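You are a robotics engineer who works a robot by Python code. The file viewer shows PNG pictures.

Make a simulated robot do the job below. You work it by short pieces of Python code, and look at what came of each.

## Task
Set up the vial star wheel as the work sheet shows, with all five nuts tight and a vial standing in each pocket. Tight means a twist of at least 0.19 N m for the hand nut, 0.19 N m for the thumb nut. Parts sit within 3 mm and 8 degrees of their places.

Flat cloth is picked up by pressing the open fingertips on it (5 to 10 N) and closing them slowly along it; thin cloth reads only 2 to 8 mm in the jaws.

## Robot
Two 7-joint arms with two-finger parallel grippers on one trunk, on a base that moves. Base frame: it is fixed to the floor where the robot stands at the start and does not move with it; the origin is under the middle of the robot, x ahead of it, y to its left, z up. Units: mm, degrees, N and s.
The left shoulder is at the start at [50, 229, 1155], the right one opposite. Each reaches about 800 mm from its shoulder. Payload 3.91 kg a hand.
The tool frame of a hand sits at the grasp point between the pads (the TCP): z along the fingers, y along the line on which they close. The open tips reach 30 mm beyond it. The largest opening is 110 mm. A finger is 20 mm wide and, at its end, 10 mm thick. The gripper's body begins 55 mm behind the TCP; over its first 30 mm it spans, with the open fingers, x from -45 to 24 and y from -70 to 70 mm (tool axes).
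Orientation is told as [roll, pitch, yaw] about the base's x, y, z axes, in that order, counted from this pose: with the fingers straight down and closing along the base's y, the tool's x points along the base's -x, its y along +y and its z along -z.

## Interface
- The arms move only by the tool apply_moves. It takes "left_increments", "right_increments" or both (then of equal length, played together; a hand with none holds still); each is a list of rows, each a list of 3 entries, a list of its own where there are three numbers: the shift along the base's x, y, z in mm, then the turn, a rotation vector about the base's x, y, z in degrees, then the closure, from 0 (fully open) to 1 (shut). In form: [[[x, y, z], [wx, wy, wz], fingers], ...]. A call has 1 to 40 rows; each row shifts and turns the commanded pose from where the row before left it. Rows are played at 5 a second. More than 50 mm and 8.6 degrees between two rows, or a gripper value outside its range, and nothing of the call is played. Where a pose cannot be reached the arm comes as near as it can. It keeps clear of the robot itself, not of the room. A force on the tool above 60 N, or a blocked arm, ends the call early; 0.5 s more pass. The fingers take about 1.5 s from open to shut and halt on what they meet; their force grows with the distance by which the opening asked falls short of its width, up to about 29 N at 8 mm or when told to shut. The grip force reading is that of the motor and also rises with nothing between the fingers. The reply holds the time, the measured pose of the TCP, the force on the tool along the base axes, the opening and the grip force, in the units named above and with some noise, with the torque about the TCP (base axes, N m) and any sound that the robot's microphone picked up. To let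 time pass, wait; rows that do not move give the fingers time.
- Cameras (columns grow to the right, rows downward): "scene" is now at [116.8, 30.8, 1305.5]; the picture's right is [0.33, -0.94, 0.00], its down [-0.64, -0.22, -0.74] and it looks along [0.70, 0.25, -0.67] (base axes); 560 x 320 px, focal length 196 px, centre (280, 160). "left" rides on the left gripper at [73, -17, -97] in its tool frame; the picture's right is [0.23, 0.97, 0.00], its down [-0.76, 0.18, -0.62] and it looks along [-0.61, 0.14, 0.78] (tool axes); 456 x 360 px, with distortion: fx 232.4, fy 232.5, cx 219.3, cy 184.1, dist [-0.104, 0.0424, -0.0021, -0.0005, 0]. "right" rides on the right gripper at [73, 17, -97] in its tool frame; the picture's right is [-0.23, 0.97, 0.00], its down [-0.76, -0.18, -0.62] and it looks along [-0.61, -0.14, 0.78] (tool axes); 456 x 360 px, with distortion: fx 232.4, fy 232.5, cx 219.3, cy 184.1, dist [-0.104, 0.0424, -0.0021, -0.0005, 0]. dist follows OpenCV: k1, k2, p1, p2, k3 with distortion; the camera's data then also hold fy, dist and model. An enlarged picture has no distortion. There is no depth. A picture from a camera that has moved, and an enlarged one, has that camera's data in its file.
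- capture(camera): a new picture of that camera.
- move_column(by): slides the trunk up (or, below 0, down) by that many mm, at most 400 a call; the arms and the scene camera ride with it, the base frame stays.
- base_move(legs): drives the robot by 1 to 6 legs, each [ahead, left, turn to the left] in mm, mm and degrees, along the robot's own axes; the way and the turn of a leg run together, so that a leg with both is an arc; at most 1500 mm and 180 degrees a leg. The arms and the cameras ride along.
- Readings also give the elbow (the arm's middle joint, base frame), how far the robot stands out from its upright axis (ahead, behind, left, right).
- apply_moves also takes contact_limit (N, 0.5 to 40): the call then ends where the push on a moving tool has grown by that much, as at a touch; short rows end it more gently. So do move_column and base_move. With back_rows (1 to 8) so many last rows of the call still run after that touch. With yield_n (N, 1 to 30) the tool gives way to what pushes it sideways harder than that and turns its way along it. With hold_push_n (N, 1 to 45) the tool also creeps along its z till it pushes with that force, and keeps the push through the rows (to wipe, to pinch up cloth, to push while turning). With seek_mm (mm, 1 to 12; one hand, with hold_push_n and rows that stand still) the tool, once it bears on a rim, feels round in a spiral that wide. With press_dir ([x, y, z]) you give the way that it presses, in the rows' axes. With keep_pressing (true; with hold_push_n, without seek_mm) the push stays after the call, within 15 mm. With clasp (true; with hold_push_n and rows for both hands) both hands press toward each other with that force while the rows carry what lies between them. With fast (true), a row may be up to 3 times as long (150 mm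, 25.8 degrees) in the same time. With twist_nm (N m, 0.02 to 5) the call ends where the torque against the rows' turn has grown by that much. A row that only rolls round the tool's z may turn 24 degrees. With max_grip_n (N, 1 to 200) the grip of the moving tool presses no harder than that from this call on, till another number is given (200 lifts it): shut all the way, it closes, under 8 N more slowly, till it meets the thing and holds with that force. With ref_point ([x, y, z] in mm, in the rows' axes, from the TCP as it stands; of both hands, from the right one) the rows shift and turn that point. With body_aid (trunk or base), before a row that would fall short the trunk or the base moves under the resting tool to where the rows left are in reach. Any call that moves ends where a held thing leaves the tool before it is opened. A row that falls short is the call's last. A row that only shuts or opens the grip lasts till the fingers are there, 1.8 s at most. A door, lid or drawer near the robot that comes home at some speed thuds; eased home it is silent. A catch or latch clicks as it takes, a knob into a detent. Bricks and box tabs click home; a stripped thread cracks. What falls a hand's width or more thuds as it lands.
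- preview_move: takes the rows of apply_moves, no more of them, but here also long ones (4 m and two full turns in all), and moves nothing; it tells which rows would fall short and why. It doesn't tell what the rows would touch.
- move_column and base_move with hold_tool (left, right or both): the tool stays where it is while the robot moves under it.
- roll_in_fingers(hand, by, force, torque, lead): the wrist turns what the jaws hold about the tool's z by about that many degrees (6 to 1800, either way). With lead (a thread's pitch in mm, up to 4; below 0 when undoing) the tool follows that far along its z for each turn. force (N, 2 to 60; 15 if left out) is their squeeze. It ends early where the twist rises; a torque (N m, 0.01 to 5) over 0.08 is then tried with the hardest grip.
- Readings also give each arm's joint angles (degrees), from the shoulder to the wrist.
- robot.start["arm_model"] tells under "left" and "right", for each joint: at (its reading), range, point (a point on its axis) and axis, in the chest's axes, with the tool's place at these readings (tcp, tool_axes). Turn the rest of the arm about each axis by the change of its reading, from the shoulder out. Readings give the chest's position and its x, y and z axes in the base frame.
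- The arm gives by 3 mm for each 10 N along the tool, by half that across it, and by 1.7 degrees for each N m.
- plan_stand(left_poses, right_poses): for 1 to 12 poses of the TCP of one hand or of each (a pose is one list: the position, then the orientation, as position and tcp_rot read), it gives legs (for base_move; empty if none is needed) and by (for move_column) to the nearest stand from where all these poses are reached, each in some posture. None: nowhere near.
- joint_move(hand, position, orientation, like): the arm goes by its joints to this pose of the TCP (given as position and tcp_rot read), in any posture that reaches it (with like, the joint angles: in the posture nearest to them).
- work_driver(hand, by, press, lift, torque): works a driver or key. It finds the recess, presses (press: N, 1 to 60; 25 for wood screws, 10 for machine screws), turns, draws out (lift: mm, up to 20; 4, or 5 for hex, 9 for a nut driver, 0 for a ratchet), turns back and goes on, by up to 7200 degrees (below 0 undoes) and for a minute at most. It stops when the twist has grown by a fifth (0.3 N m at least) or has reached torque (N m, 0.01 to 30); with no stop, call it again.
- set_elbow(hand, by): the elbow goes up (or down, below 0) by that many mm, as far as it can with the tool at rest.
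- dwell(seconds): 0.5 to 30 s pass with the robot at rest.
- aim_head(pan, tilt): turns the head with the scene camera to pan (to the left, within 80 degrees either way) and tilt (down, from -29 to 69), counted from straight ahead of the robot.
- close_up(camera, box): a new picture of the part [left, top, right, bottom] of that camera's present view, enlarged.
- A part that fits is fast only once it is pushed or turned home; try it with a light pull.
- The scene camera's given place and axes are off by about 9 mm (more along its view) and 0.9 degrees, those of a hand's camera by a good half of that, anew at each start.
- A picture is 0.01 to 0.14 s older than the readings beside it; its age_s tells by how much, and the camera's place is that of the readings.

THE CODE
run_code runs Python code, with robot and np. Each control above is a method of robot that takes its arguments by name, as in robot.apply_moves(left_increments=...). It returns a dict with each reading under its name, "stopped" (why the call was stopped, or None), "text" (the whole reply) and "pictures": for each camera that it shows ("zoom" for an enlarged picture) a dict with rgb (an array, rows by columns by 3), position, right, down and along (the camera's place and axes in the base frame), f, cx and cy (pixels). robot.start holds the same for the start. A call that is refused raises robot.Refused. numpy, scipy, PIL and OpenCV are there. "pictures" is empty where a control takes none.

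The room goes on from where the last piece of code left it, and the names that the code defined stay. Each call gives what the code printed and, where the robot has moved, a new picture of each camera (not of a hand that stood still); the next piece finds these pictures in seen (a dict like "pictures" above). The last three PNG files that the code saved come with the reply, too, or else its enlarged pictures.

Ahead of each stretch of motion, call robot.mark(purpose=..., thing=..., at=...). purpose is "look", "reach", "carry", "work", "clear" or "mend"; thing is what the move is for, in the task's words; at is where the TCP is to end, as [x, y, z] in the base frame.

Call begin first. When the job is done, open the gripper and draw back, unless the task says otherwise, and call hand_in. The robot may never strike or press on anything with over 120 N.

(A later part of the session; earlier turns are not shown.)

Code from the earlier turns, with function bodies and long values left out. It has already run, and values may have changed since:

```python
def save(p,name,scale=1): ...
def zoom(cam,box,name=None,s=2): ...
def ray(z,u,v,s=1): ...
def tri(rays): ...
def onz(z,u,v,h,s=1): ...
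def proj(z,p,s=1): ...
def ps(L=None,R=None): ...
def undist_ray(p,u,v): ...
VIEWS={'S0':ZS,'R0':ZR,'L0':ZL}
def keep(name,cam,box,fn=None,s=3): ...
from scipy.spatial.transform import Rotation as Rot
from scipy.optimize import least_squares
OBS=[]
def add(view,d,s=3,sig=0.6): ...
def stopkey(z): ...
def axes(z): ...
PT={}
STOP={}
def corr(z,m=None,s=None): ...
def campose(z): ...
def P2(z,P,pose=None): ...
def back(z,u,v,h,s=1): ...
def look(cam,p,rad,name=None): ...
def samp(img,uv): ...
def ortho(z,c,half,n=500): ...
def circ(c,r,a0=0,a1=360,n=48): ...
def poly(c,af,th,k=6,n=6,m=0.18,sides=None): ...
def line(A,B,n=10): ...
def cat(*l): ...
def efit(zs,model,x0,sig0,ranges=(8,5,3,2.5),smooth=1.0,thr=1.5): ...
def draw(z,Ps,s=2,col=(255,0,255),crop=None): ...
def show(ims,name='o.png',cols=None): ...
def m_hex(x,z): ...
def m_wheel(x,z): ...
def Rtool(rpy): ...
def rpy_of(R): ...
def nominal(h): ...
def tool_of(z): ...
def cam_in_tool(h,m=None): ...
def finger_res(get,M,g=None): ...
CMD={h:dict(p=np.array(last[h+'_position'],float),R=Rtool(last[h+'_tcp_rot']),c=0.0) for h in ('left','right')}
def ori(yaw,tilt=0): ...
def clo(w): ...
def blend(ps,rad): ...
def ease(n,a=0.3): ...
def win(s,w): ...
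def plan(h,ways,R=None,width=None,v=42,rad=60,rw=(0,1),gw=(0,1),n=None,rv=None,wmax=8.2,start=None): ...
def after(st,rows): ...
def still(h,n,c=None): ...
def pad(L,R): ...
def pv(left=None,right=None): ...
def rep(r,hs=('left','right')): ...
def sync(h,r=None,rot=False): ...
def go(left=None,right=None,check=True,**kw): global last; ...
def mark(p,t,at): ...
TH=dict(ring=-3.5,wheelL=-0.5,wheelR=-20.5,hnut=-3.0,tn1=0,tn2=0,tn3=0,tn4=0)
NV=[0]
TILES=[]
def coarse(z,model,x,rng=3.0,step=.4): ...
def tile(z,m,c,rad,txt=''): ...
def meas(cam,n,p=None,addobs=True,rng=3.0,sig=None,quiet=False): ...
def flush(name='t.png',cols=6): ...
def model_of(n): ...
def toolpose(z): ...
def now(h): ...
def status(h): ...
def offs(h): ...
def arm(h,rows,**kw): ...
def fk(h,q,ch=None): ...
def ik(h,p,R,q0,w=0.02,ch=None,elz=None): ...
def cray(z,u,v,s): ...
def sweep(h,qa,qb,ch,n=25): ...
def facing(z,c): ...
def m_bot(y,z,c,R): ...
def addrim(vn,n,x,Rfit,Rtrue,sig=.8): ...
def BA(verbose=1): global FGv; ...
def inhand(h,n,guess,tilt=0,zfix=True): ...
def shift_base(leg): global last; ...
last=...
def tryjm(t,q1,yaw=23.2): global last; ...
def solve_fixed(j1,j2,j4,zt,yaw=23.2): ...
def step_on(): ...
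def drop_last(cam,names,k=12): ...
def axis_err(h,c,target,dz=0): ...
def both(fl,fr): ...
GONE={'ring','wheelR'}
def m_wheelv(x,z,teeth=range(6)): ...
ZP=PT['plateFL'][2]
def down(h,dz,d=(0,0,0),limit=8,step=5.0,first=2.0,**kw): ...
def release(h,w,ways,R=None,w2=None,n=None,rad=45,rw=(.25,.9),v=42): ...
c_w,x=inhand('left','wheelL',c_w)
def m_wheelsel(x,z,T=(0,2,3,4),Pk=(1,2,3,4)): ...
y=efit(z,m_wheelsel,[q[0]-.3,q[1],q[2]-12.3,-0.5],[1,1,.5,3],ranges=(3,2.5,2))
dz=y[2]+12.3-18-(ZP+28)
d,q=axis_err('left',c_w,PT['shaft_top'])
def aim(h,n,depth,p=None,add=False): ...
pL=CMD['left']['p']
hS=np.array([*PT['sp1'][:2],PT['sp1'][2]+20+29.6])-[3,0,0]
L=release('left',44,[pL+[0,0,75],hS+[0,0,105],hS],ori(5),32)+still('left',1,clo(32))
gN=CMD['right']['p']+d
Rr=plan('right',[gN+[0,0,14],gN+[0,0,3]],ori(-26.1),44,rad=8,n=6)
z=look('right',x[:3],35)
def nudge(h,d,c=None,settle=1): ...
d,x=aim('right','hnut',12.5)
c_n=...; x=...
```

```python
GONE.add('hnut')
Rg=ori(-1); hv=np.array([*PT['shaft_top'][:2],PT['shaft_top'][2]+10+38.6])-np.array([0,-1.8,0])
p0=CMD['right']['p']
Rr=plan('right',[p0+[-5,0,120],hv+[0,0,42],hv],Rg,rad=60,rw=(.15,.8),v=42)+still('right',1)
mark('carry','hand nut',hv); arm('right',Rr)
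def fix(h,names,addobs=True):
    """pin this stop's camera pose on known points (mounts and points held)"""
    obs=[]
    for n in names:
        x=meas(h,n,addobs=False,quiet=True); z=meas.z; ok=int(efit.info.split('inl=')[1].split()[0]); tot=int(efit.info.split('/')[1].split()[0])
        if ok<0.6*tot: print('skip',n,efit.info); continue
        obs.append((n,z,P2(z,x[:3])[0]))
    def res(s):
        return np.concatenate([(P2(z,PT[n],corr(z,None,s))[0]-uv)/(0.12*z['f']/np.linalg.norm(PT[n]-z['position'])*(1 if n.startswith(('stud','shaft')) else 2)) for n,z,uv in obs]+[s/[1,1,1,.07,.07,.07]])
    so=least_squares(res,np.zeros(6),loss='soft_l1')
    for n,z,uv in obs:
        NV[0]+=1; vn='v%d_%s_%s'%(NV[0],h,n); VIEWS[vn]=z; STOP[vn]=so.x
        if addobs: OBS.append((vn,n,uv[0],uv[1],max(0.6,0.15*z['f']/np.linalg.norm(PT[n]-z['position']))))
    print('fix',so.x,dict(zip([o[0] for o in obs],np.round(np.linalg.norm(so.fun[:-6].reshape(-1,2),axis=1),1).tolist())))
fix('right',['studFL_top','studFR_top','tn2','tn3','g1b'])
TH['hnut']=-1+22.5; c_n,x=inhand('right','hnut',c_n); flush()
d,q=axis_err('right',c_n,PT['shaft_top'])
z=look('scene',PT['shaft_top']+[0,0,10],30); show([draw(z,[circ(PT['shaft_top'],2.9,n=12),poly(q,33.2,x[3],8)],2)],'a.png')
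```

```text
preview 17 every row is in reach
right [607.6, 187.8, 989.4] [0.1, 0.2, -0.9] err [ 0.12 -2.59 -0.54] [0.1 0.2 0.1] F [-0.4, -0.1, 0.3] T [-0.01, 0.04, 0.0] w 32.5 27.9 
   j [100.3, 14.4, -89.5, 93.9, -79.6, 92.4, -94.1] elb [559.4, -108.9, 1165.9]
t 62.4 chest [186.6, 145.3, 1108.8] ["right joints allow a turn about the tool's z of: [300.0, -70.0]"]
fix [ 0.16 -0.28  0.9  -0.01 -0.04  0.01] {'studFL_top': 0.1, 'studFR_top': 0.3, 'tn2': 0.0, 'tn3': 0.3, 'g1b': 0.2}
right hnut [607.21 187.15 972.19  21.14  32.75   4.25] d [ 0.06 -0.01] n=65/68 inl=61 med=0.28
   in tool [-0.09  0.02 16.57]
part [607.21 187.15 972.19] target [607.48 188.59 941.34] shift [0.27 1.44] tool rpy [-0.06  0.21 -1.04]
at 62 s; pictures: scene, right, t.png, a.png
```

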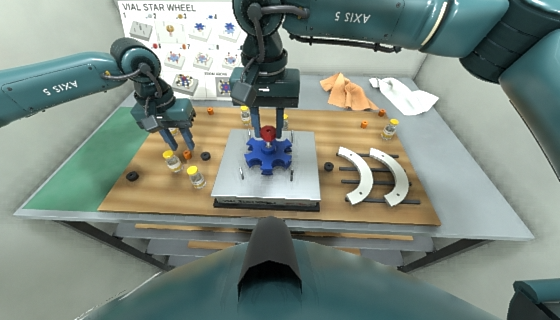

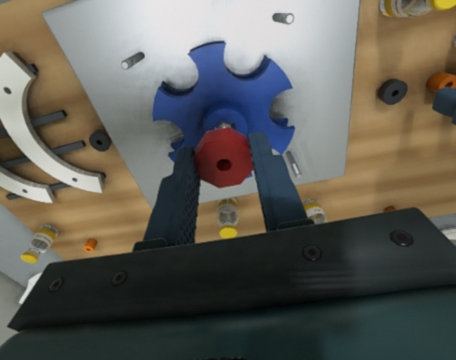

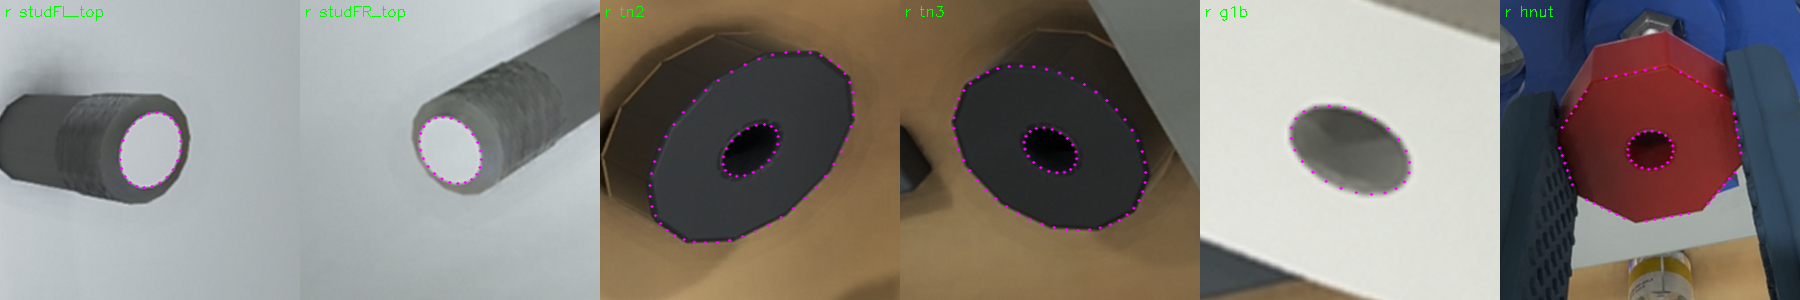

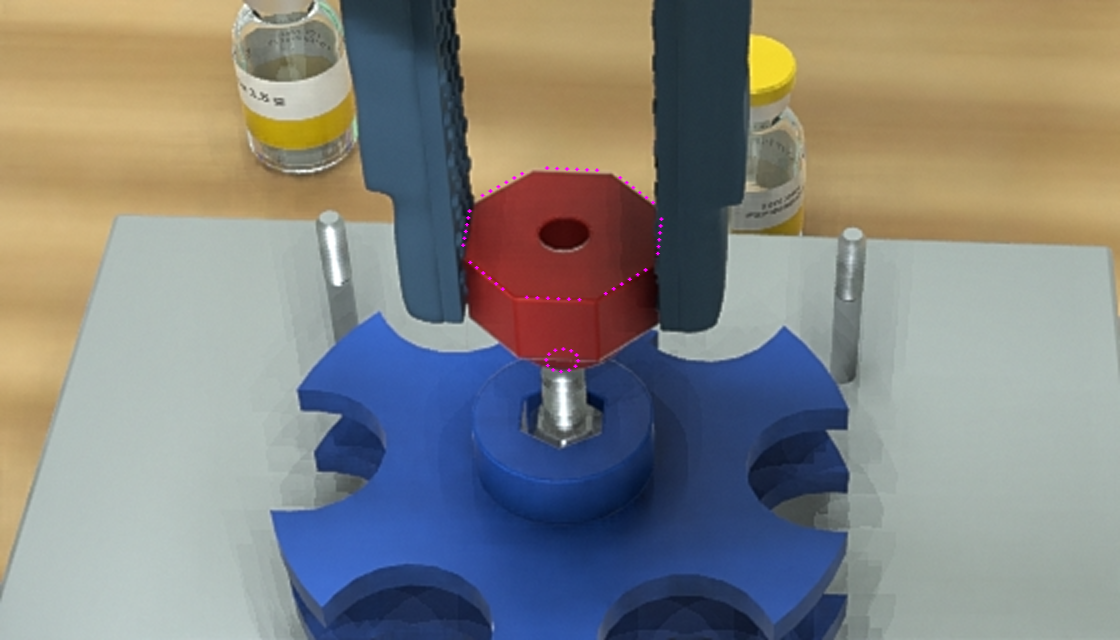

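```python
mark('carry','hand nut',CMD['right']['p']+d+[0,0,-11])
nudge('right',d+[0,0,-6.5])
fix('right',['studFL_top','studFR_top','tn2','tn3','g1b'],False); TILES.clear()
d,q=axis_err('right',c_n,PT['shaft_top'])
if np.linalg.norm(d)<1.0:
    r=down('right',16,d,limit=4,step=1.5,first=1.0)
    fix('right',['studFL_top','studFR_top','tn2','tn3','g1b'],False); TILES.clear()
    d,q=axis_err('right',c_n,PT['shaft_top']); print('bottom below tip',PT['shaft_top'][2]-(q[2]-22))
z=look('scene',PT['shaft_top']+[0,0,10],30); show([draw(z,[],2)],'a.png')
```

```text
right [607.6, 189.1, 983.4] [0.1, 0.2, -0.9] err [-0.15 -2.73 -0.04] [0.1 0.2 0.1] F [-0.2, -0.7, -0.5] T [0.0, -0.03, 0.0] w 32.5 28.7 
   j [99.7, 14.2, -89.9, 93.8, -80.2, 91.8, -94.2] elb [560.9, -105.9, 1162.0]
t 62.9 chest [186.8, 145.3, 1108.8] ["right joints allow a turn about the tool's z of: [300.0, -80.0]"]
fix [ 0.77 -0.15  0.51  0.01 -0.09  0.06] {'studFL_top': 0.2, 'studFR_top': 0.3, 'tn2': 0.1, 'tn3': 0.4, 'g1b': 0.3}
part [608.23 188.36 965.86] target [607.48 188.59 941.34] shift [-0.75  0.23] tool rpy [-0.03  0.22 -1.02]
preview 10 every row is in reach
STOPPED: stopped in row 10 (right hand): the force on the tool changed by as much as was asked; the commanded pose now lies on the row's line, as far along as the tool got
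right [606.3, 189.1, 972.3] [0.0, 0.2, -0.9] err [-0.71 -2.96  4.86] [0.  0.2 0.1] F [0.0, -0.4, 0.0] T [-0.04, 0.01, -0.02] w 32.5 29.1 
   j [98.8, 14.2, -90.6, 94.4, -81.2, 91.0, -93.8] elb [564.6, -105.6, 1155.0]
t 65.5 chest [186.6, 145.4, 1108.8] ["right joints allow a turn about the tool's z of: [270.0, -70.0]", "stopped in row 10 (right hand): the force on the tool changed by as much as was asked; the commanded pose now lies on the row's line, as far along as the tool got"]
went 11.1 of 16.0
fix [-0.07  0.07  0.56 -0.03 -0.12 -0.  ] {'studFL_top': 0.1, 'studFR_top': 0.4, 'tn2': 0.1, 'tn3': 0.3, 'g1b': 0.5}
part [606.77 188.63 956.13] target [607.48 188.59 941.34] shift [ 0.71 -0.04] tool rpy [-0.12  0.19 -1.02]
bottom below tip 7.211053197249157
at 65 s; pictures: scene, right, a.png
```

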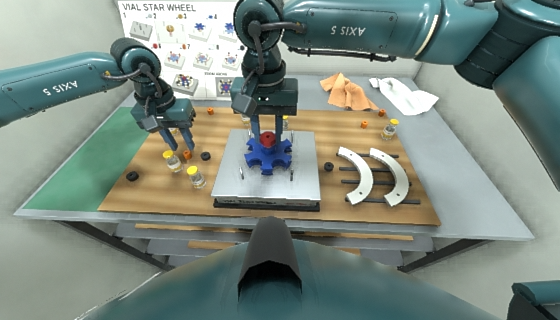

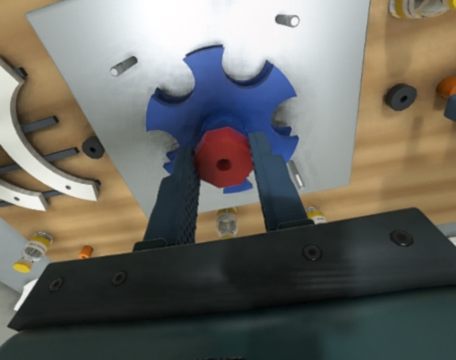

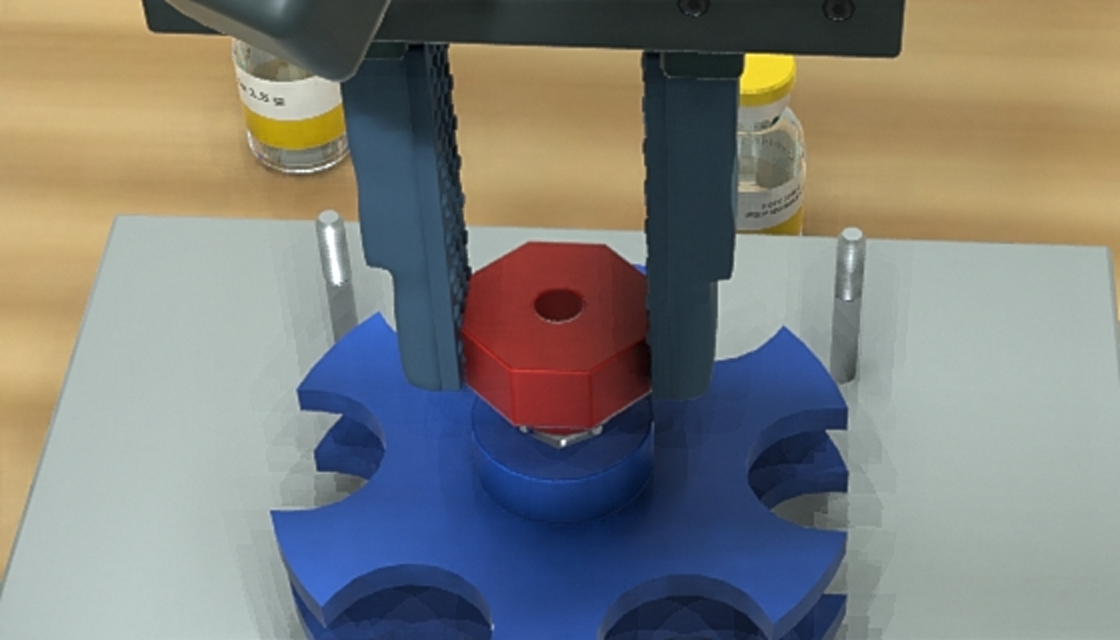

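```python
def spin(h,deg,step=24,**kw):
    n=int(np.ceil(abs(deg)/step)); ax=CMD[h]['R'][:,2]*deg/n
    return arm(h,[[[0,0,0],[float(a) for a in ax],CMD[h]['c']] for _ in range(n)],**kw)
mark('work','hand nut',CMD['right']['p']+[0,0,-8])
arm('right',[[[0.5,0,0],[0,0,0],1.0]]+still('right',4),hold_push_n=4,check=False)
z0=last['right_position'][2]
r=spin('right',240,hold_push_n=4,twist_nm=0.1)
print(z0,last['right_position'][2]); print(r['text'])
z=look('scene',PT['shaft_top']+[0,0,10],30); show([draw(z,[],2)],'a.png')
```

```text
right [606.3, 189.1, 972.2] [0.0, 0.2, -0.9] err [-1.21 -2.96 -0.1 ] [0.  0.2 0.1] F [-2.2, -1.1, 4.3] T [-0.09, 0.02, -0.02] w 32.5 29.7 
   j [98.7, 14.2, -90.6, 94.2, -81.2, 91.0, -93.9] elb [564.6, -105.6, 1155.0]
t 66.6 chest [186.2, 145.2, 1108.8] ["right joints allow a turn about the tool's z of: [270.0, -70.0]"]
preview 10 every row is in reach
right [607.7, 188.0, 972.4] [-0.2, 0.4, 118.6] err [ 0.19 -4.06  0.1 ] [-0.25 -0.37 -0.4 ] F [1.5, -3.8, 3.2] T [0.02, 0.03, 0.0] w 32.5 28.4 
   j [108.8, 13.1, -102.4, 94.6, -72.5, 81.1, 144.6] elb [551.9, -105.1, 1204.2]
t 69.5 chest [186.7, 145.0, 1108.8] ["right joints allow a turn about the tool's z of: [30.0, -310.0]"]
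972.2 972.4
clock: 69.5
left_position: [647.7, 414.7, 899.2]
left_tcp_rot: [-0.3, 0.0, 5.3]
left_force: [0.6, 0.4, 0.8]
left_ft_torque: [0.02, 0.0, -0.02]
left_width: 32.4
left_finger_force: 0.1
left_joint angles: [86.1, 47.7, -88.3, 97.2, -92.4, 89.0, -130.5]
left_elbow: [418.5, 611.8, 1093.3]
right_position: [607.7, 188.0, 972.4]
right_tcp_rot: [-0.2, 0.4, 118.6]
right_force: [1.5, -3.8, 3.2]
right_ft_torque: [0.02, 0.03, 0.0]
right_width: 32.5
right_finger_force: 28.4
right_joint angles: [108.8, 13.1, -102.4, 94.6, -72.5, 81.1, 144.6]
right_elbow: [551.9, -105.1, 1204.2]
right joints allow a turn about the tool's z of: [30.0, -310.0]
trunk travel left (down, up): [-329.0, 174.0]
robot x, y, heading: [185.1, 141.5, 5.0]
stands out: [531.0, 295.0, 507.0, 339.0]
chest position: [186.7, 145.0, 1108.8]
chest axes: [[0.996, 0.0893, 0.0], [-0.0893, 0.996, 0.0003], [0.0, -0.0003, 1.0]]
head pan, tilt: [-3.0, 49.9]
at 69 s; pictures: scene, right, a.png
```

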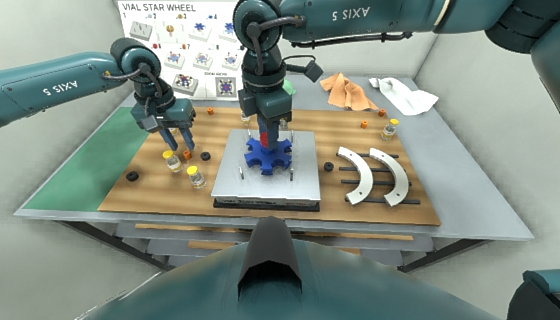

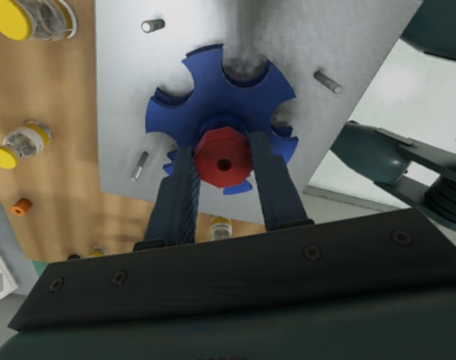

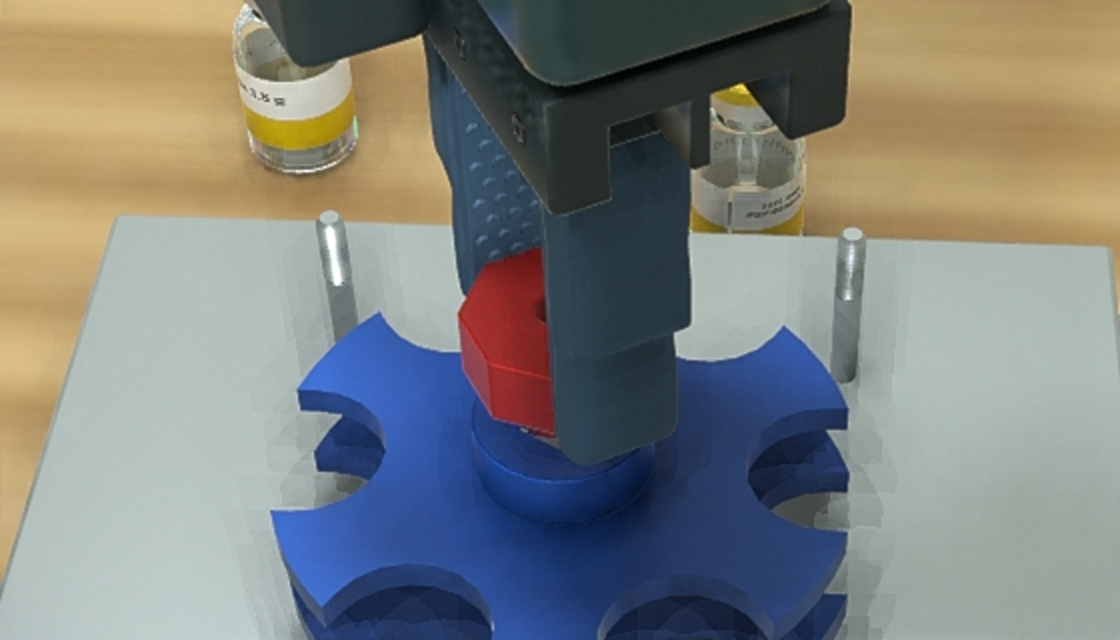

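```python
fix('right',['studBR_top','studFR_top','studBL_top','vial4','sp2'])
TH['hnut']=118.6+22.5; c2,x=inhand('right','hnut',c_n); flush()
d,q=axis_err('right',c2,PT['shaft_top']); print('bottom below tip',PT['shaft_top'][2]-(q[2]-22))
z=look('right',q,22); show([draw(z,[],2)],'a.png')
```

```text
skip vial4 n=22/40 inl=22 med=0.17
fix [ 0.1  -0.59  0.31 -0.04 -0.14 -0.13] {'studBR_top': 0.2, 'studFR_top': 0.1, 'studBL_top': 0.9, 'sp2': 0.8}
right hnut [607.63 187.89 955.1  141.03  32.9    4.23] d [-0.01 -0.07] n=68/68 inl=50 med=0.30
   in tool [-0.03  0.06 16.57]
part [607.63 187.89 955.1 ] target [607.48 188.59 941.34] shift [-0.14  0.7 ] tool rpy [ -0.34   0.32 118.64]
bottom below tip 8.231694914544391
at 69 s; pictures: t.png, a.png
```

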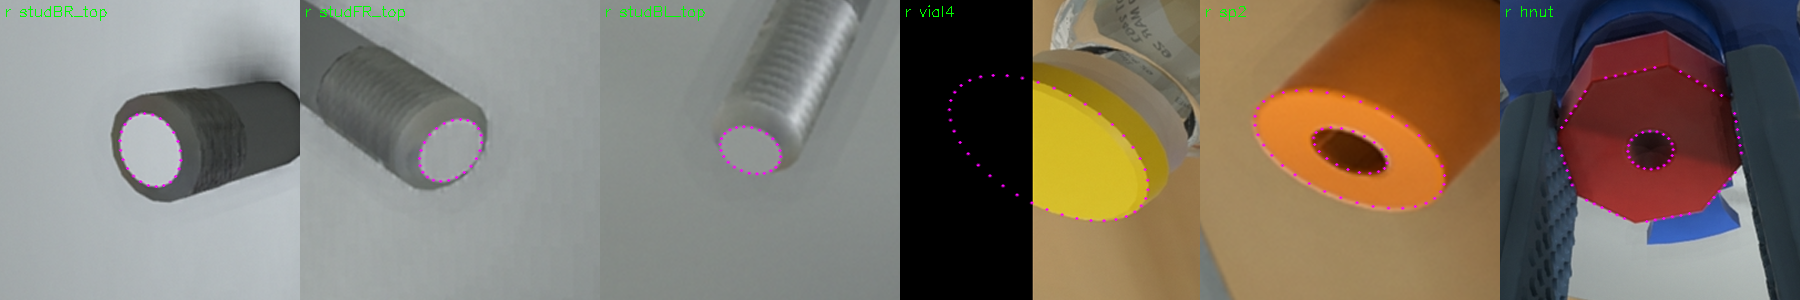

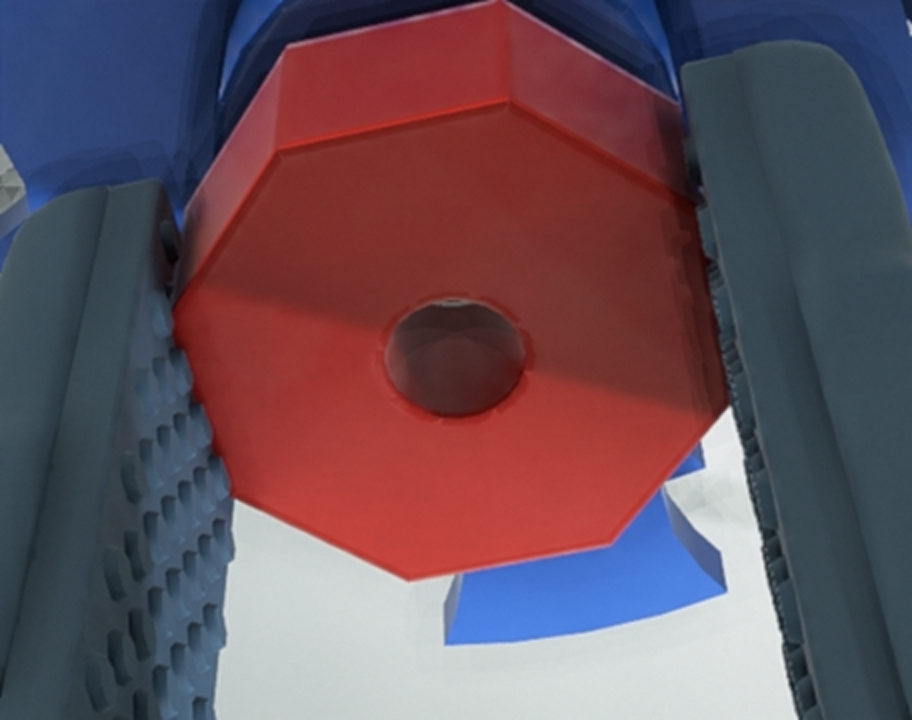

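```python
def roll(h,by,lead,torque=0.3,force=15):
    global last
    t0=last['clock']; last=robot.roll_in_fingers(hand=h,by=by,force=force,torque=torque,lead=lead)
    CMD[h]['R']=ori(last[h+'_tcp_rot'][2]); CMD[h]['p'][2]=last[h+'_position'][2]; CMD[h]['c']=clo(last[h+'_width'])
    rep(last,[h]); print('took',last['clock']-t0,[ (k,v) for k,v in last.items() if not k.startswith(('left','right','text','pictures','chest','trunk','robot','stands','head','clock'))]); return last
mark('work','hand nut',CMD['right']['p']+[0,0,-7])
r=roll('right',1800,1.25)
z=look('scene',PT['shaft_top']+[0,0,10],30); show([draw(z,[],2)],'a.png')
```

```text
right [607.4, 187.3, 968.9] [0.6, -0.1, 107.8] err [-0.11 -4.76  0.  ] [-0.09  0.6   0.  ] F [0.2, -0.4, -0.2] T [0.0, 0.0, 0.03] w 50.8 0.1 
   j [95.2, 14.1, -87.0, 93.9, -84.1, 94.1, 157.5] elb [565.8, -109.6, 1136.6]
t 138.0 chest [186.6, 145.3, 1108.8] ['fingers rolled: 1090.0', 'strokes: 7']
took 68.5 [('stopped', None), ('fingers rolled', 1090.0), ('strokes', 7)]
at 138 s; pictures: scene, right, a.png
```

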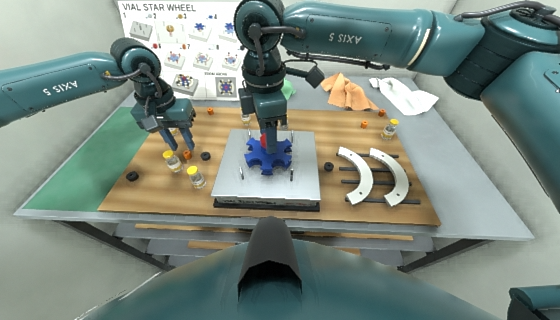

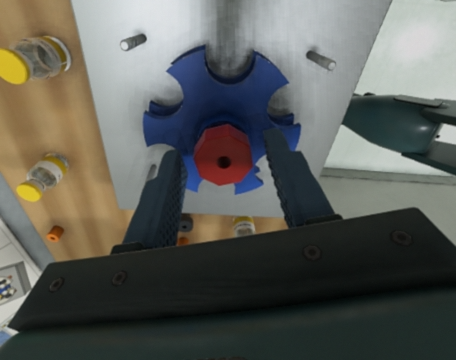

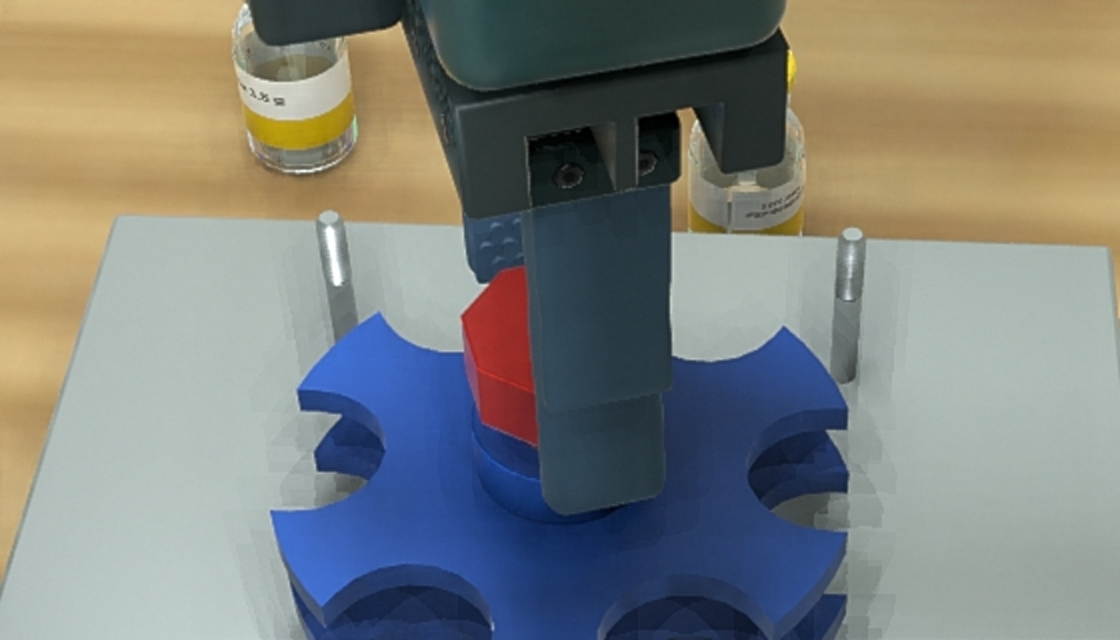

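```python
def nut_height(h,n,axis,ztop):
    """top of a nut that sits on a known axis"""
    model,e0,es,rad=model_of(n); z=look(h,[axis[0],axis[1],ztop],rad*1.3); best=None
    for dz in (-2,-1,0,1,2):
        for th in ((0,11,22,34) if n=='hnut' else (0,)):
            e=list(e0)
            if n=='hnut': e[0]=th
            x=efit(z,model,[axis[0],axis[1],ztop+dz,*e],[.15,.15,3,*es],ranges=(5,3,2.5)); k=int(efit.info.split('inl=')[1].split()[0])
            if best is None or k>best[0]: best=(k,x,efit.info)
    TILES.append(tile(z,model(best[1],z),best[1][:3],rad,n)); print('nut top',best[1],best[2]); return best[1]
fix('right',['studBR_top','studFR_top','sp2','vial4'])
x=nut_height('right','hnut',PT['shaft_top'],951.5); flush()
print(last['text'].split('\n')[-4:])
mark('work','hand nut',CMD['right']['p']+[0,0,-3])
r=roll('right',1800,1.25)
```

```text
fix [ 0.65  0.16 -0.92 -0.07 -0.24 -0.03] {'studBR_top': 0.8, 'studFR_top': 0.3, 'sp2': 0.3, 'vial4': 1.4}
nut top [607.46 188.58 950.24  40.32  33.26   4.31] n=68/68 inl=65 med=0.24
['chest axes: [[0.996, 0.0893, 0.0], [-0.0893, 0.996, 0.0], [0.0, 0.0, 1.0]]', 'head pan, tilt: [-3.0, 49.9]', 'fingers rolled: 1090.0', 'strokes: 7']
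STOPPED: the twist at the wrist rose to the torque asked for
right [608.0, 189.0, 970.0] [-0.4, -0.9, -154.8] err [ 0.49 -3.06  0.  ] [-0.02  0.98 -0.  ] F [-0.4, 0.6, 0.2] T [-0.02, 0.0, 0.01] w 49.9 0.0 
   j [92.0, 13.8, -83.4, 93.6, -86.6, 97.0, 60.1] elb [565.4, -107.4, 1122.0]
t 172.8 chest [186.6, 145.3, 1108.8] ['fingers rolled: 314.0', 'strokes: 4', 'stopped: the twist at the wrist rose to the torque asked for']
took 34.80000000000001 [('stopped', 'the twist at the wrist rose to the torque asked for'), ('fingers rolled', 314.0), ('strokes', 4)]
at 173 s; pictures: scene, right, t.png
```

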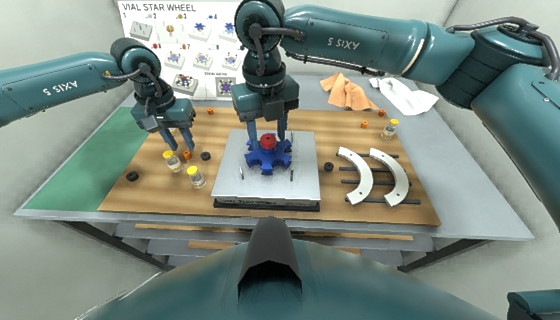

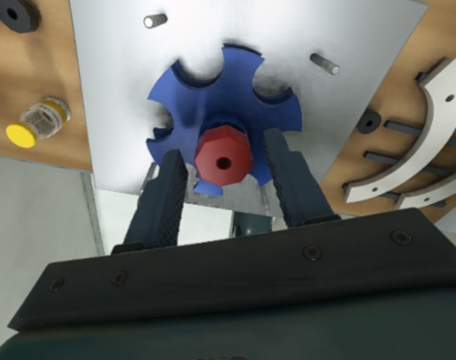

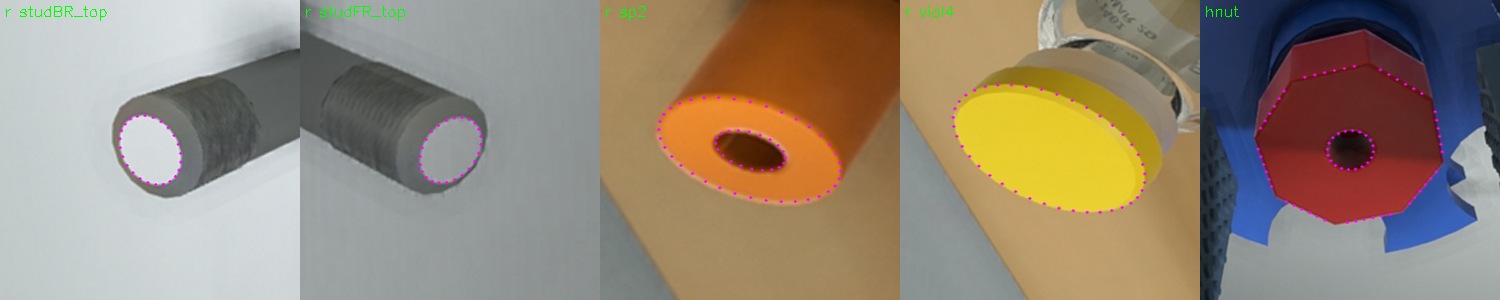

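```python
fix('right',['studBR_top','studBL_top','tn3','vial1','g1a','g1b'])
BA(1)
x=nut_height('right','hnut',PT['shaft_top'],949)
z=look('right',[*PT['shaft_top'][:2],914],75)
TH_=[i for i in range(6)]
y=efit(z,lambda x,z:m_wheelsel(x,z,(0,1,5),(0,5)),[*PT['shaft_top'][:2],914,-0.5],[.2,.2,2,4],ranges=(5,3,2)); print('wheel plate top',y,efit.info, 'plate',PT['plateFL'][2])
flush()
z2=look('scene',PT['shaft_top']+[0,0,0],30); show([draw(z2,[],2),draw(z,[m_wheelsel(y,z,(0,1,5),(0,5))],2)],'a.png')
```

```text
fix [ 0.54 -0.18  0.89 -0.01 -0.11 -0.06] {'studBR_top': 0.3, 'studBL_top': 0.9, 'tn3': 0.5, 'vial1': 0.7, 'g1a': 0.2, 'g1b': 0.4}
cost 94.6 559 finger [ 9.68  0.7  29.63] [0.08 0.15 0.95]
scene [-3.19  2.85  6.96 -0.02  0.25 -0.08] [0.5  0.8  0.86 0.05 0.05 0.04]
left [ 0.49  2.28  7.98  0.27  0.11 -0.46] [0.15 0.62 0.83 0.05 0.05 0.04]
right [-2.83 -0.22  0.78  0.38  0.03  0.21] [0.14 0.61 0.82 0.05 0.04 0.04]
[('L0', 'plateFL', [-0.6, 3.1]), ('S0', 'shaft_top', [-0.3, -2.7]), ('R0', 'tn2', [-1.9, 1.8]), ('R0', 'shaft_top', [2.1, 1.0])] finger rms 0.47
stop rms [0.38 0.59 0.44 0.02 0.04 0.03]
nut top [607.5  188.6  949.71   5.15  32.53   4.42] n=68/68 inl=65 med=0.48
wheel plate top [607.46 188.96 910.33  -0.51] n=53/58 inl=45 med=0.38 plate 879.9713600540426
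at 173 s; pictures: t.png
```

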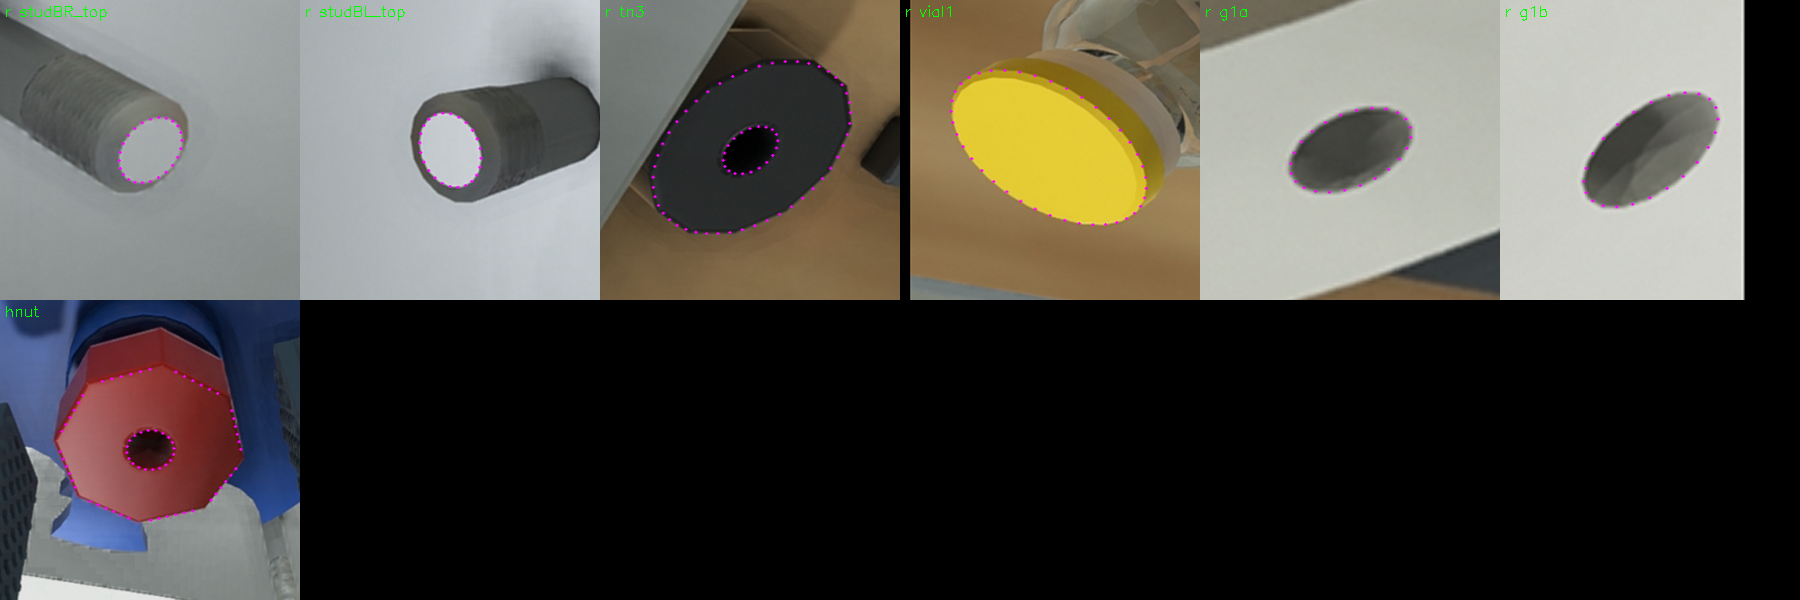

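```python
ZP=PT['studFL_top'][2]-40; ZB=PT['sp1'][2]-18; print(ZP,ZB)
def resync(h):
    CMD[h]['p']=np.array(last[h+'_position'],float)
pR=CMD['right']['p']; oR=np.array(last['right_position'])-pR; oR[2]=0; print(oR)
hS=np.array([*PT['sp3'][:2],PT['sp3'][2]+18+29.6])-[0,-2.5,0]
Rr=plan('right',[pR+[0,0,55],hS+[0,0,115],hS],ori(-138),32,rad=60,rw=(.15,.8),gw=(.2,.7))+still('right',1,clo(32))
d,x=aim('left','sp1',14); gS=CMD['left']['p']+d
L=plan('left',[gS+[0,0,18],gS],ori(5),30,rad=8,n=5)+still('left',1,clo(30))
mark('reach','spacer',gS)
go(L,Rr)
d,x=aim('left','sp1',14); dr,xr=aim('right','sp3',14,add=True); flush()
```

```text
881.2945299356659 831.4201195196993
[ 0.49 -3.06  0.  ]
left sp1 [648.03 415.71 849.42   9.08   3.54] d [-0.08  0.04] n=56/56 inl=53 med=0.36
   shift [  0.55   0.51 -34.33] tool [-0.32  0.15  5.28]
preview 17 every row is in reach
left [647.1, 415.0, 864.3] [-0.4, 0.1, 5.3] err [ 1.44 -1.2  -0.47] [-0.41  0.06  0.3 ] F [-1.3, -0.9, 0.0] T [0.0, -0.02, 0.02] w 30.9 0.1 
   j [82.9, 47.2, -89.8, 96.4, -95.0, 85.4, -130.6] elb [417.9, 609.6, 1080.1]
right [795.2, -97.6, 898.4] [-0.7, -0.7, -138.0] err [-1.08 -3.37  1.41] [ 0.05  0.99 -0.  ] F [0.5, 1.2, 0.1] T [0.0, 0.0, 0.0] w 32.1 0.1 
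   j [86.4, 37.9, -87.0, 62.8, -92.4, 90.1, -12.0] elb [529.3, -232.4, 1091.6]
t 176.4 chest [186.7, 145.3, 1108.3] ["left joints allow a turn about the tool's z of: [40.0, -300.0]", "right joints allow a turn about the tool's z of: [180.0, -160.0]"]
left sp1 [649.27 417.01 849.42   9.13   3.48] d [1.16 1.33] n=56/56 inl=50 med=0.47
   shift [ 0.42  0.93 -0.6 ] tool [-0.43  0.04  5.19]
right sp3 [796.42 -97.58 849.39   8.97   3.57] d [ 0.14 -0.85] n=55/56 inl=51 med=0.23
   shift [  1.39   0.22 -33.65] tool [  -0.76   -0.63 -138.15]
at 176 s; pictures: scene, right, left, t.png
```

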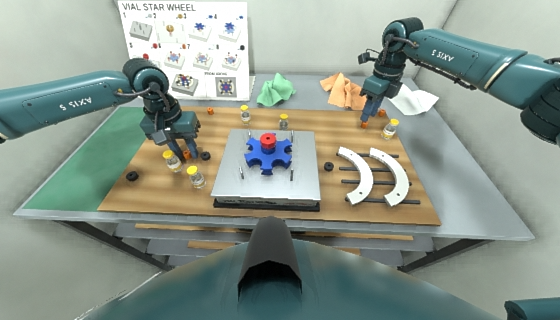

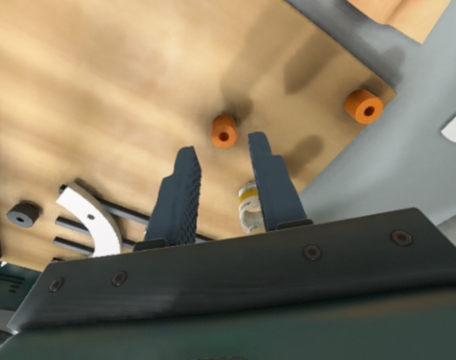

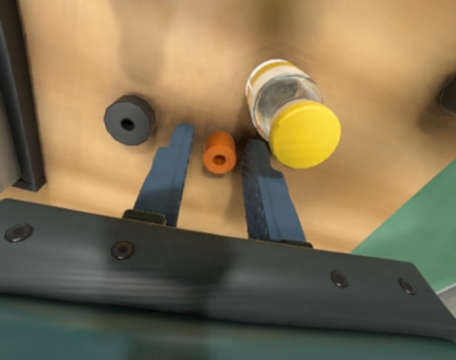

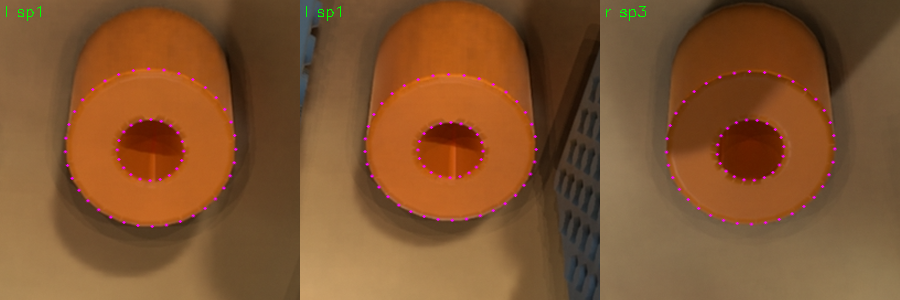

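```python
def rsync(h):
    p,Rt=now(h); CMD[h]['R']=Rot.from_matrix(np.array([Rt,Rtool(last[h+'_tcp_rot'])])).mean().as_matrix()
def grip(h,n,ztop=None):
    arm(h,still(h,1,1.0),check=False)
    p,Rt=now(h); zt=PT[n][2] if ztop is None else ztop; tip=p+Rt@[0,0,29.6]
    x=meas(h,n,p=[*(PT[n][:2] if abs(Rt[2,2])<.99 else tip[:2]),zt],addobs=False); c=Rt.T@(x[:3]-p); print('   in tool',c); GONE.add(n); return c,x
mark('reach','spacer',CMD['left']['p'])
c_s1,x=grip('left','sp1'); R_at=now('left')[1]
rsync('right')
gS=CMD['right']['p']+dr
Rr=plan('right',[gS+[0,0,18],gS],ori(-138.2),30,rad=8,n=6,rw=(0,.6))
Rg=Rot.from_euler('z',-42-5,degrees=True).as_matrix()@CMD['left']['R']
hv=PT['studFL_top']+[0,0,19+18]-Rg@c_s1-[2.3,-1,0]; p0=CMD['left']['p']
L=plan('left',[p0+[0,0,125],hv+[0,0,35],hv],Rg,rad=55,rw=(.2,.85),v=40)+still('left',1)
mark('carry','spacer',hv); go(L,Rr)
def stud_err(h,st,c,Rn=None):
    x=meas(h,st,addobs=False); p,Rt=now(h); q=p+Rt@c; d=np.r_[x[:2]-q[:2],0]
    print('   part top',q,'stud',x[:3],'shift',d,'tool',rpy_of(Rt)); return d,q
c2,x=inhand('left','sp1',c_s1)
d,q=stud_err('left','studFL_top',c2); flush()
```

```text
left [647.1, 415.0, 864.3] [-0.4, 0.1, 5.3] err [ 1.44 -1.2  -0.47] [-0.41  0.06  0.3 ] F [-0.4, -0.5, 0.8] T [-0.05, 0.04, 0.0] w 15.7 29.6 
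   j [82.8, 47.2, -89.8, 96.4, -95.1, 85.4, -130.6] elb [417.9, 609.6, 1080.1]
t 177.2 chest [186.6, 145.3, 1108.3] ["left joints allow a turn about the tool's z of: [40.0, -300.0]"]
left sp1 [649.47 416.18 849.42   9.17   3.44] d [0.61 0.1 ] n=47/56 inl=41 med=0.24
   in tool [-0.61 -0.05 16.2 ]
preview 13 every row is in reach
left [544.5, 244.6, 974.8] [-0.3, 0.1, -41.9] err [-1.25  0.34  0.3 ] [-0.16  0.27  0.1 ] F [0.6, -0.2, -0.3] T [-0.02, 0.03, -0.01] w 15.7 29.3 
   j [93.2, 29.5, -82.9, 115.4, -83.4, 96.5, -140.6] elb [482.2, 536.7, 1126.4]
right [797.5, -96.4, 862.7] [0.4, -0.4, -138.1] err [-0.16 -2.39 -0.64] [-0.56  0.03  0.1 ] F [0.4, -0.2, 0.8] T [0.02, 0.0, -0.01] w 30.3 0.1 
   j [83.0, 37.4, -87.9, 62.1, -94.2, 85.7, -12.0] elb [527.8, -225.5, 1076.8]
t 180.0 chest [186.7, 145.3, 1109.2] ["left joints allow a turn about the tool's z of: [30.0, -350.0]", "right joints allow a turn about the tool's z of: [180.0, -160.0]"]
left sp1 [546.57 245.07 958.62   8.95   3.59] d [ 0.14 -0.07] n=47/56 inl=42 med=0.37
   in tool [-0.76 -0.01 16.2 ]
left studFL_top [545.24 245.52 921.29   1.92] d [-3.23  2.71] n=20/24 inl=14 med=0.57
   part top [546.57 245.07 958.62] stud [545.24 245.52 921.29] shift [-1.33  0.46  0.  ] tool [ -0.23   0.08 -41.98]
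at 180 s; pictures: scene, right, left, t.png
```

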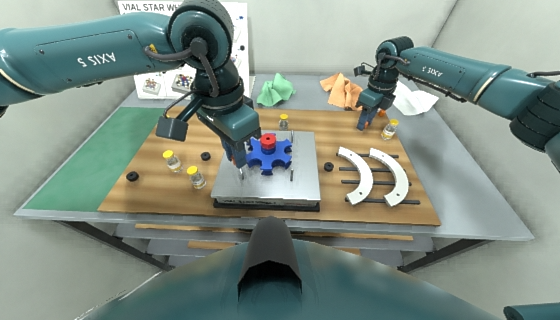

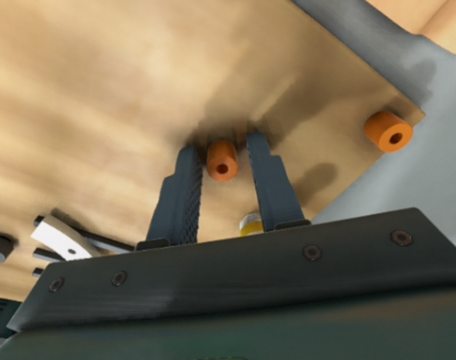

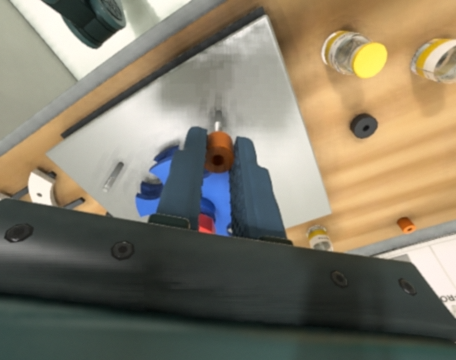

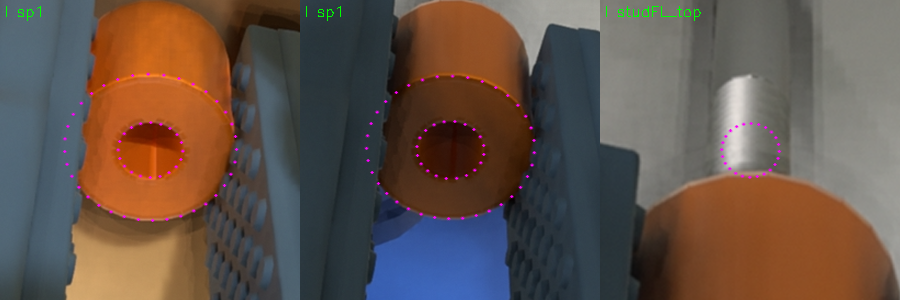

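```python
def m_shank(x,z,z0,z1,r=3.0,base=True):
    a=np.radians(facing(z,x)); o,_=campose(z); dist=np.hypot(o[0]-x[0],o[1]-x[1]); b=np.arccos(r/dist); L=[]
    for s in (-1,1):
        e=np.array([np.cos(a+s*b),np.sin(a+s*b)])*r; L.append(line([x[0]+e[0],x[1]+e[1],z0],[x[0]+e[0],x[1]+e[1],z1],12))
    if base: L.append(circ([x[0],x[1],ZP],r,np.degrees(a)-60,np.degrees(a)+60,12))
    return cat(*L)
def shank(h,st,z0=None,z1=None,base=True):
    z0=ZP+2 if z0 is None else z0; z1=ZP+32 if z1 is None else z1
    z=look(h,[*PT[st][:2],(z0+z1)/2],20); m=lambda x,z:m_shank(x,z,z0,z1,x[2],base)
    y=efit(z,m,[*PT[st][:2],3.0],[.7,.7,.05],ranges=(6,4,3),thr=0.8); print('shank',y,'d',y[:2]-PT[st][:2],efit.info)
    TILES.append(tile(z,m(y,z),np.array([*y[:2],(z0+z1)/2]),16,'shank')); return y
fix('left',['studFR_top','tn2','sp2','vial1','vial4','g1a'])
y=shank('left','studFL_top')
d,q=axis_err('left',c2,PT['studFL_top']); flush(cols=4)
```

```text
skip vial4 n=0/40 inl=0 med=nan
fix [-0.19 -0.27  0.47  0.03 -0.08 -0.09] {'studFR_top': 0.5, 'tn2': 0.4, 'sp2': 0.9, 'vial1': 0.6, 'g1a': 0.7}
shank [548.6  242.91   2.86] d [0.13 0.1 ] n=30/36 inl=22 med=0.32
part [546.4  244.71 958.05] target [548.47 242.81 921.29] shift [ 2.06 -1.9 ] tool rpy [ -0.36   0.08 -41.95]
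at 180 s; pictures: t.png
```

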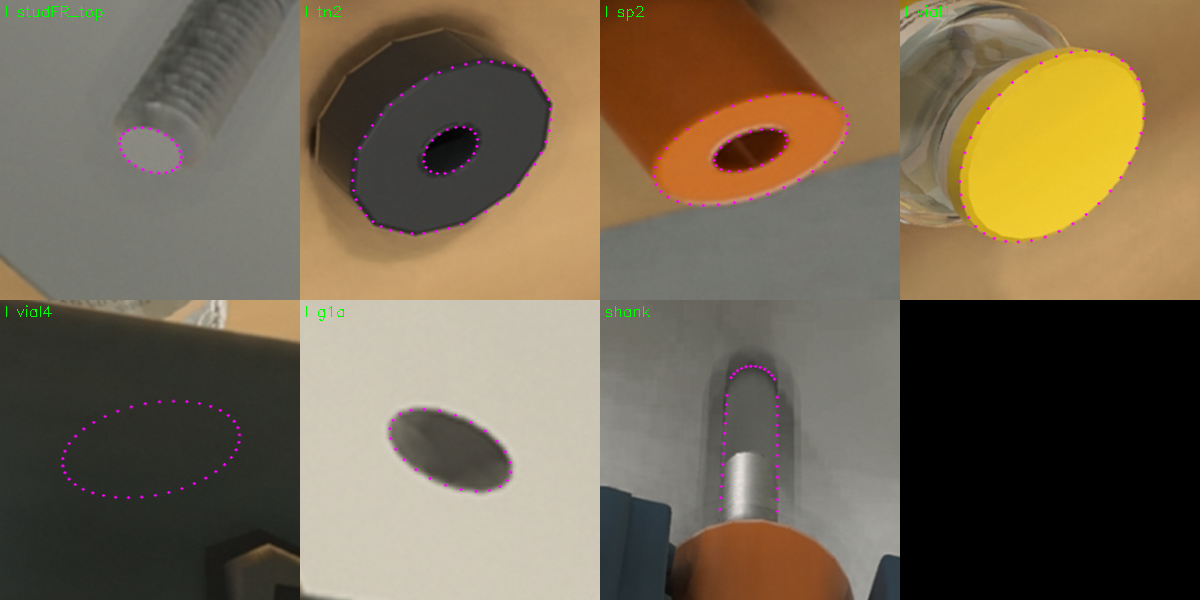

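```python
def refix(h,c,tgt,names):
    fix(h,names,False); TILES.clear(); return axis_err(h,c,tgt)
def seat(h,c,st,hgt,zrest,names,d,q,what,limit=6,over=2.5):
    mark('carry',what,CMD[h]['p']+d+[0,0,zrest+hgt-q[2]])
    nudge(h,d+[0,0,PT[st][2]+3+hgt-q[2]])
    d,q=refix(h,c,PT[st],names)
    if np.linalg.norm(d)>1.6: print('still off'); return d,q
    down(h,q[2]-hgt-zrest+over,d if np.linalg.norm(d)>.25 else (0,0,0),limit=limit,first=1.0)
    d,q=refix(h,c,PT[st],names); print('bottom over rest %.1f'%(q[2]-hgt-zrest)); return d,q
NL=['studFR_top','tn2','sp2','vial1']
d,q=seat('left',c2,'studFL_top',18,ZP,NL,d,q,'spacer')
z=look('left',q,25); show([draw(z,[],2)],'a.png')
```

```text
left [549.3, 240.3, 958.7] [-0.3, 0.0, -41.9] err [ 1.49 -2.06 -0.04] [-0.22  0.2   0.1 ] F [-0.3, -0.4, -0.8] T [-0.01, 0.01, 0.05] w 15.7 28.8 
   j [91.6, 28.8, -84.2, 114.8, -85.6, 95.2, -140.9] elb [484.9, 533.8, 1120.5]
t 180.6 chest [186.5, 145.3, 1109.2] ["left joints allow a turn about the tool's z of: [30.0, -310.0]"]
fix [-1.28 -1.13 -0.95  0.07 -0.09  0.02] {'studFR_top': 0.4, 'tn2': 0.5, 'sp2': 0.6, 'vial1': 0.5}
part [549.87 241.11 942.31] target [548.47 242.81 921.29] shift [-1.4  1.7] tool rpy [ -0.3    0.12 -42.06]
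still off
at 181 s; pictures: scene, left, a.png
```

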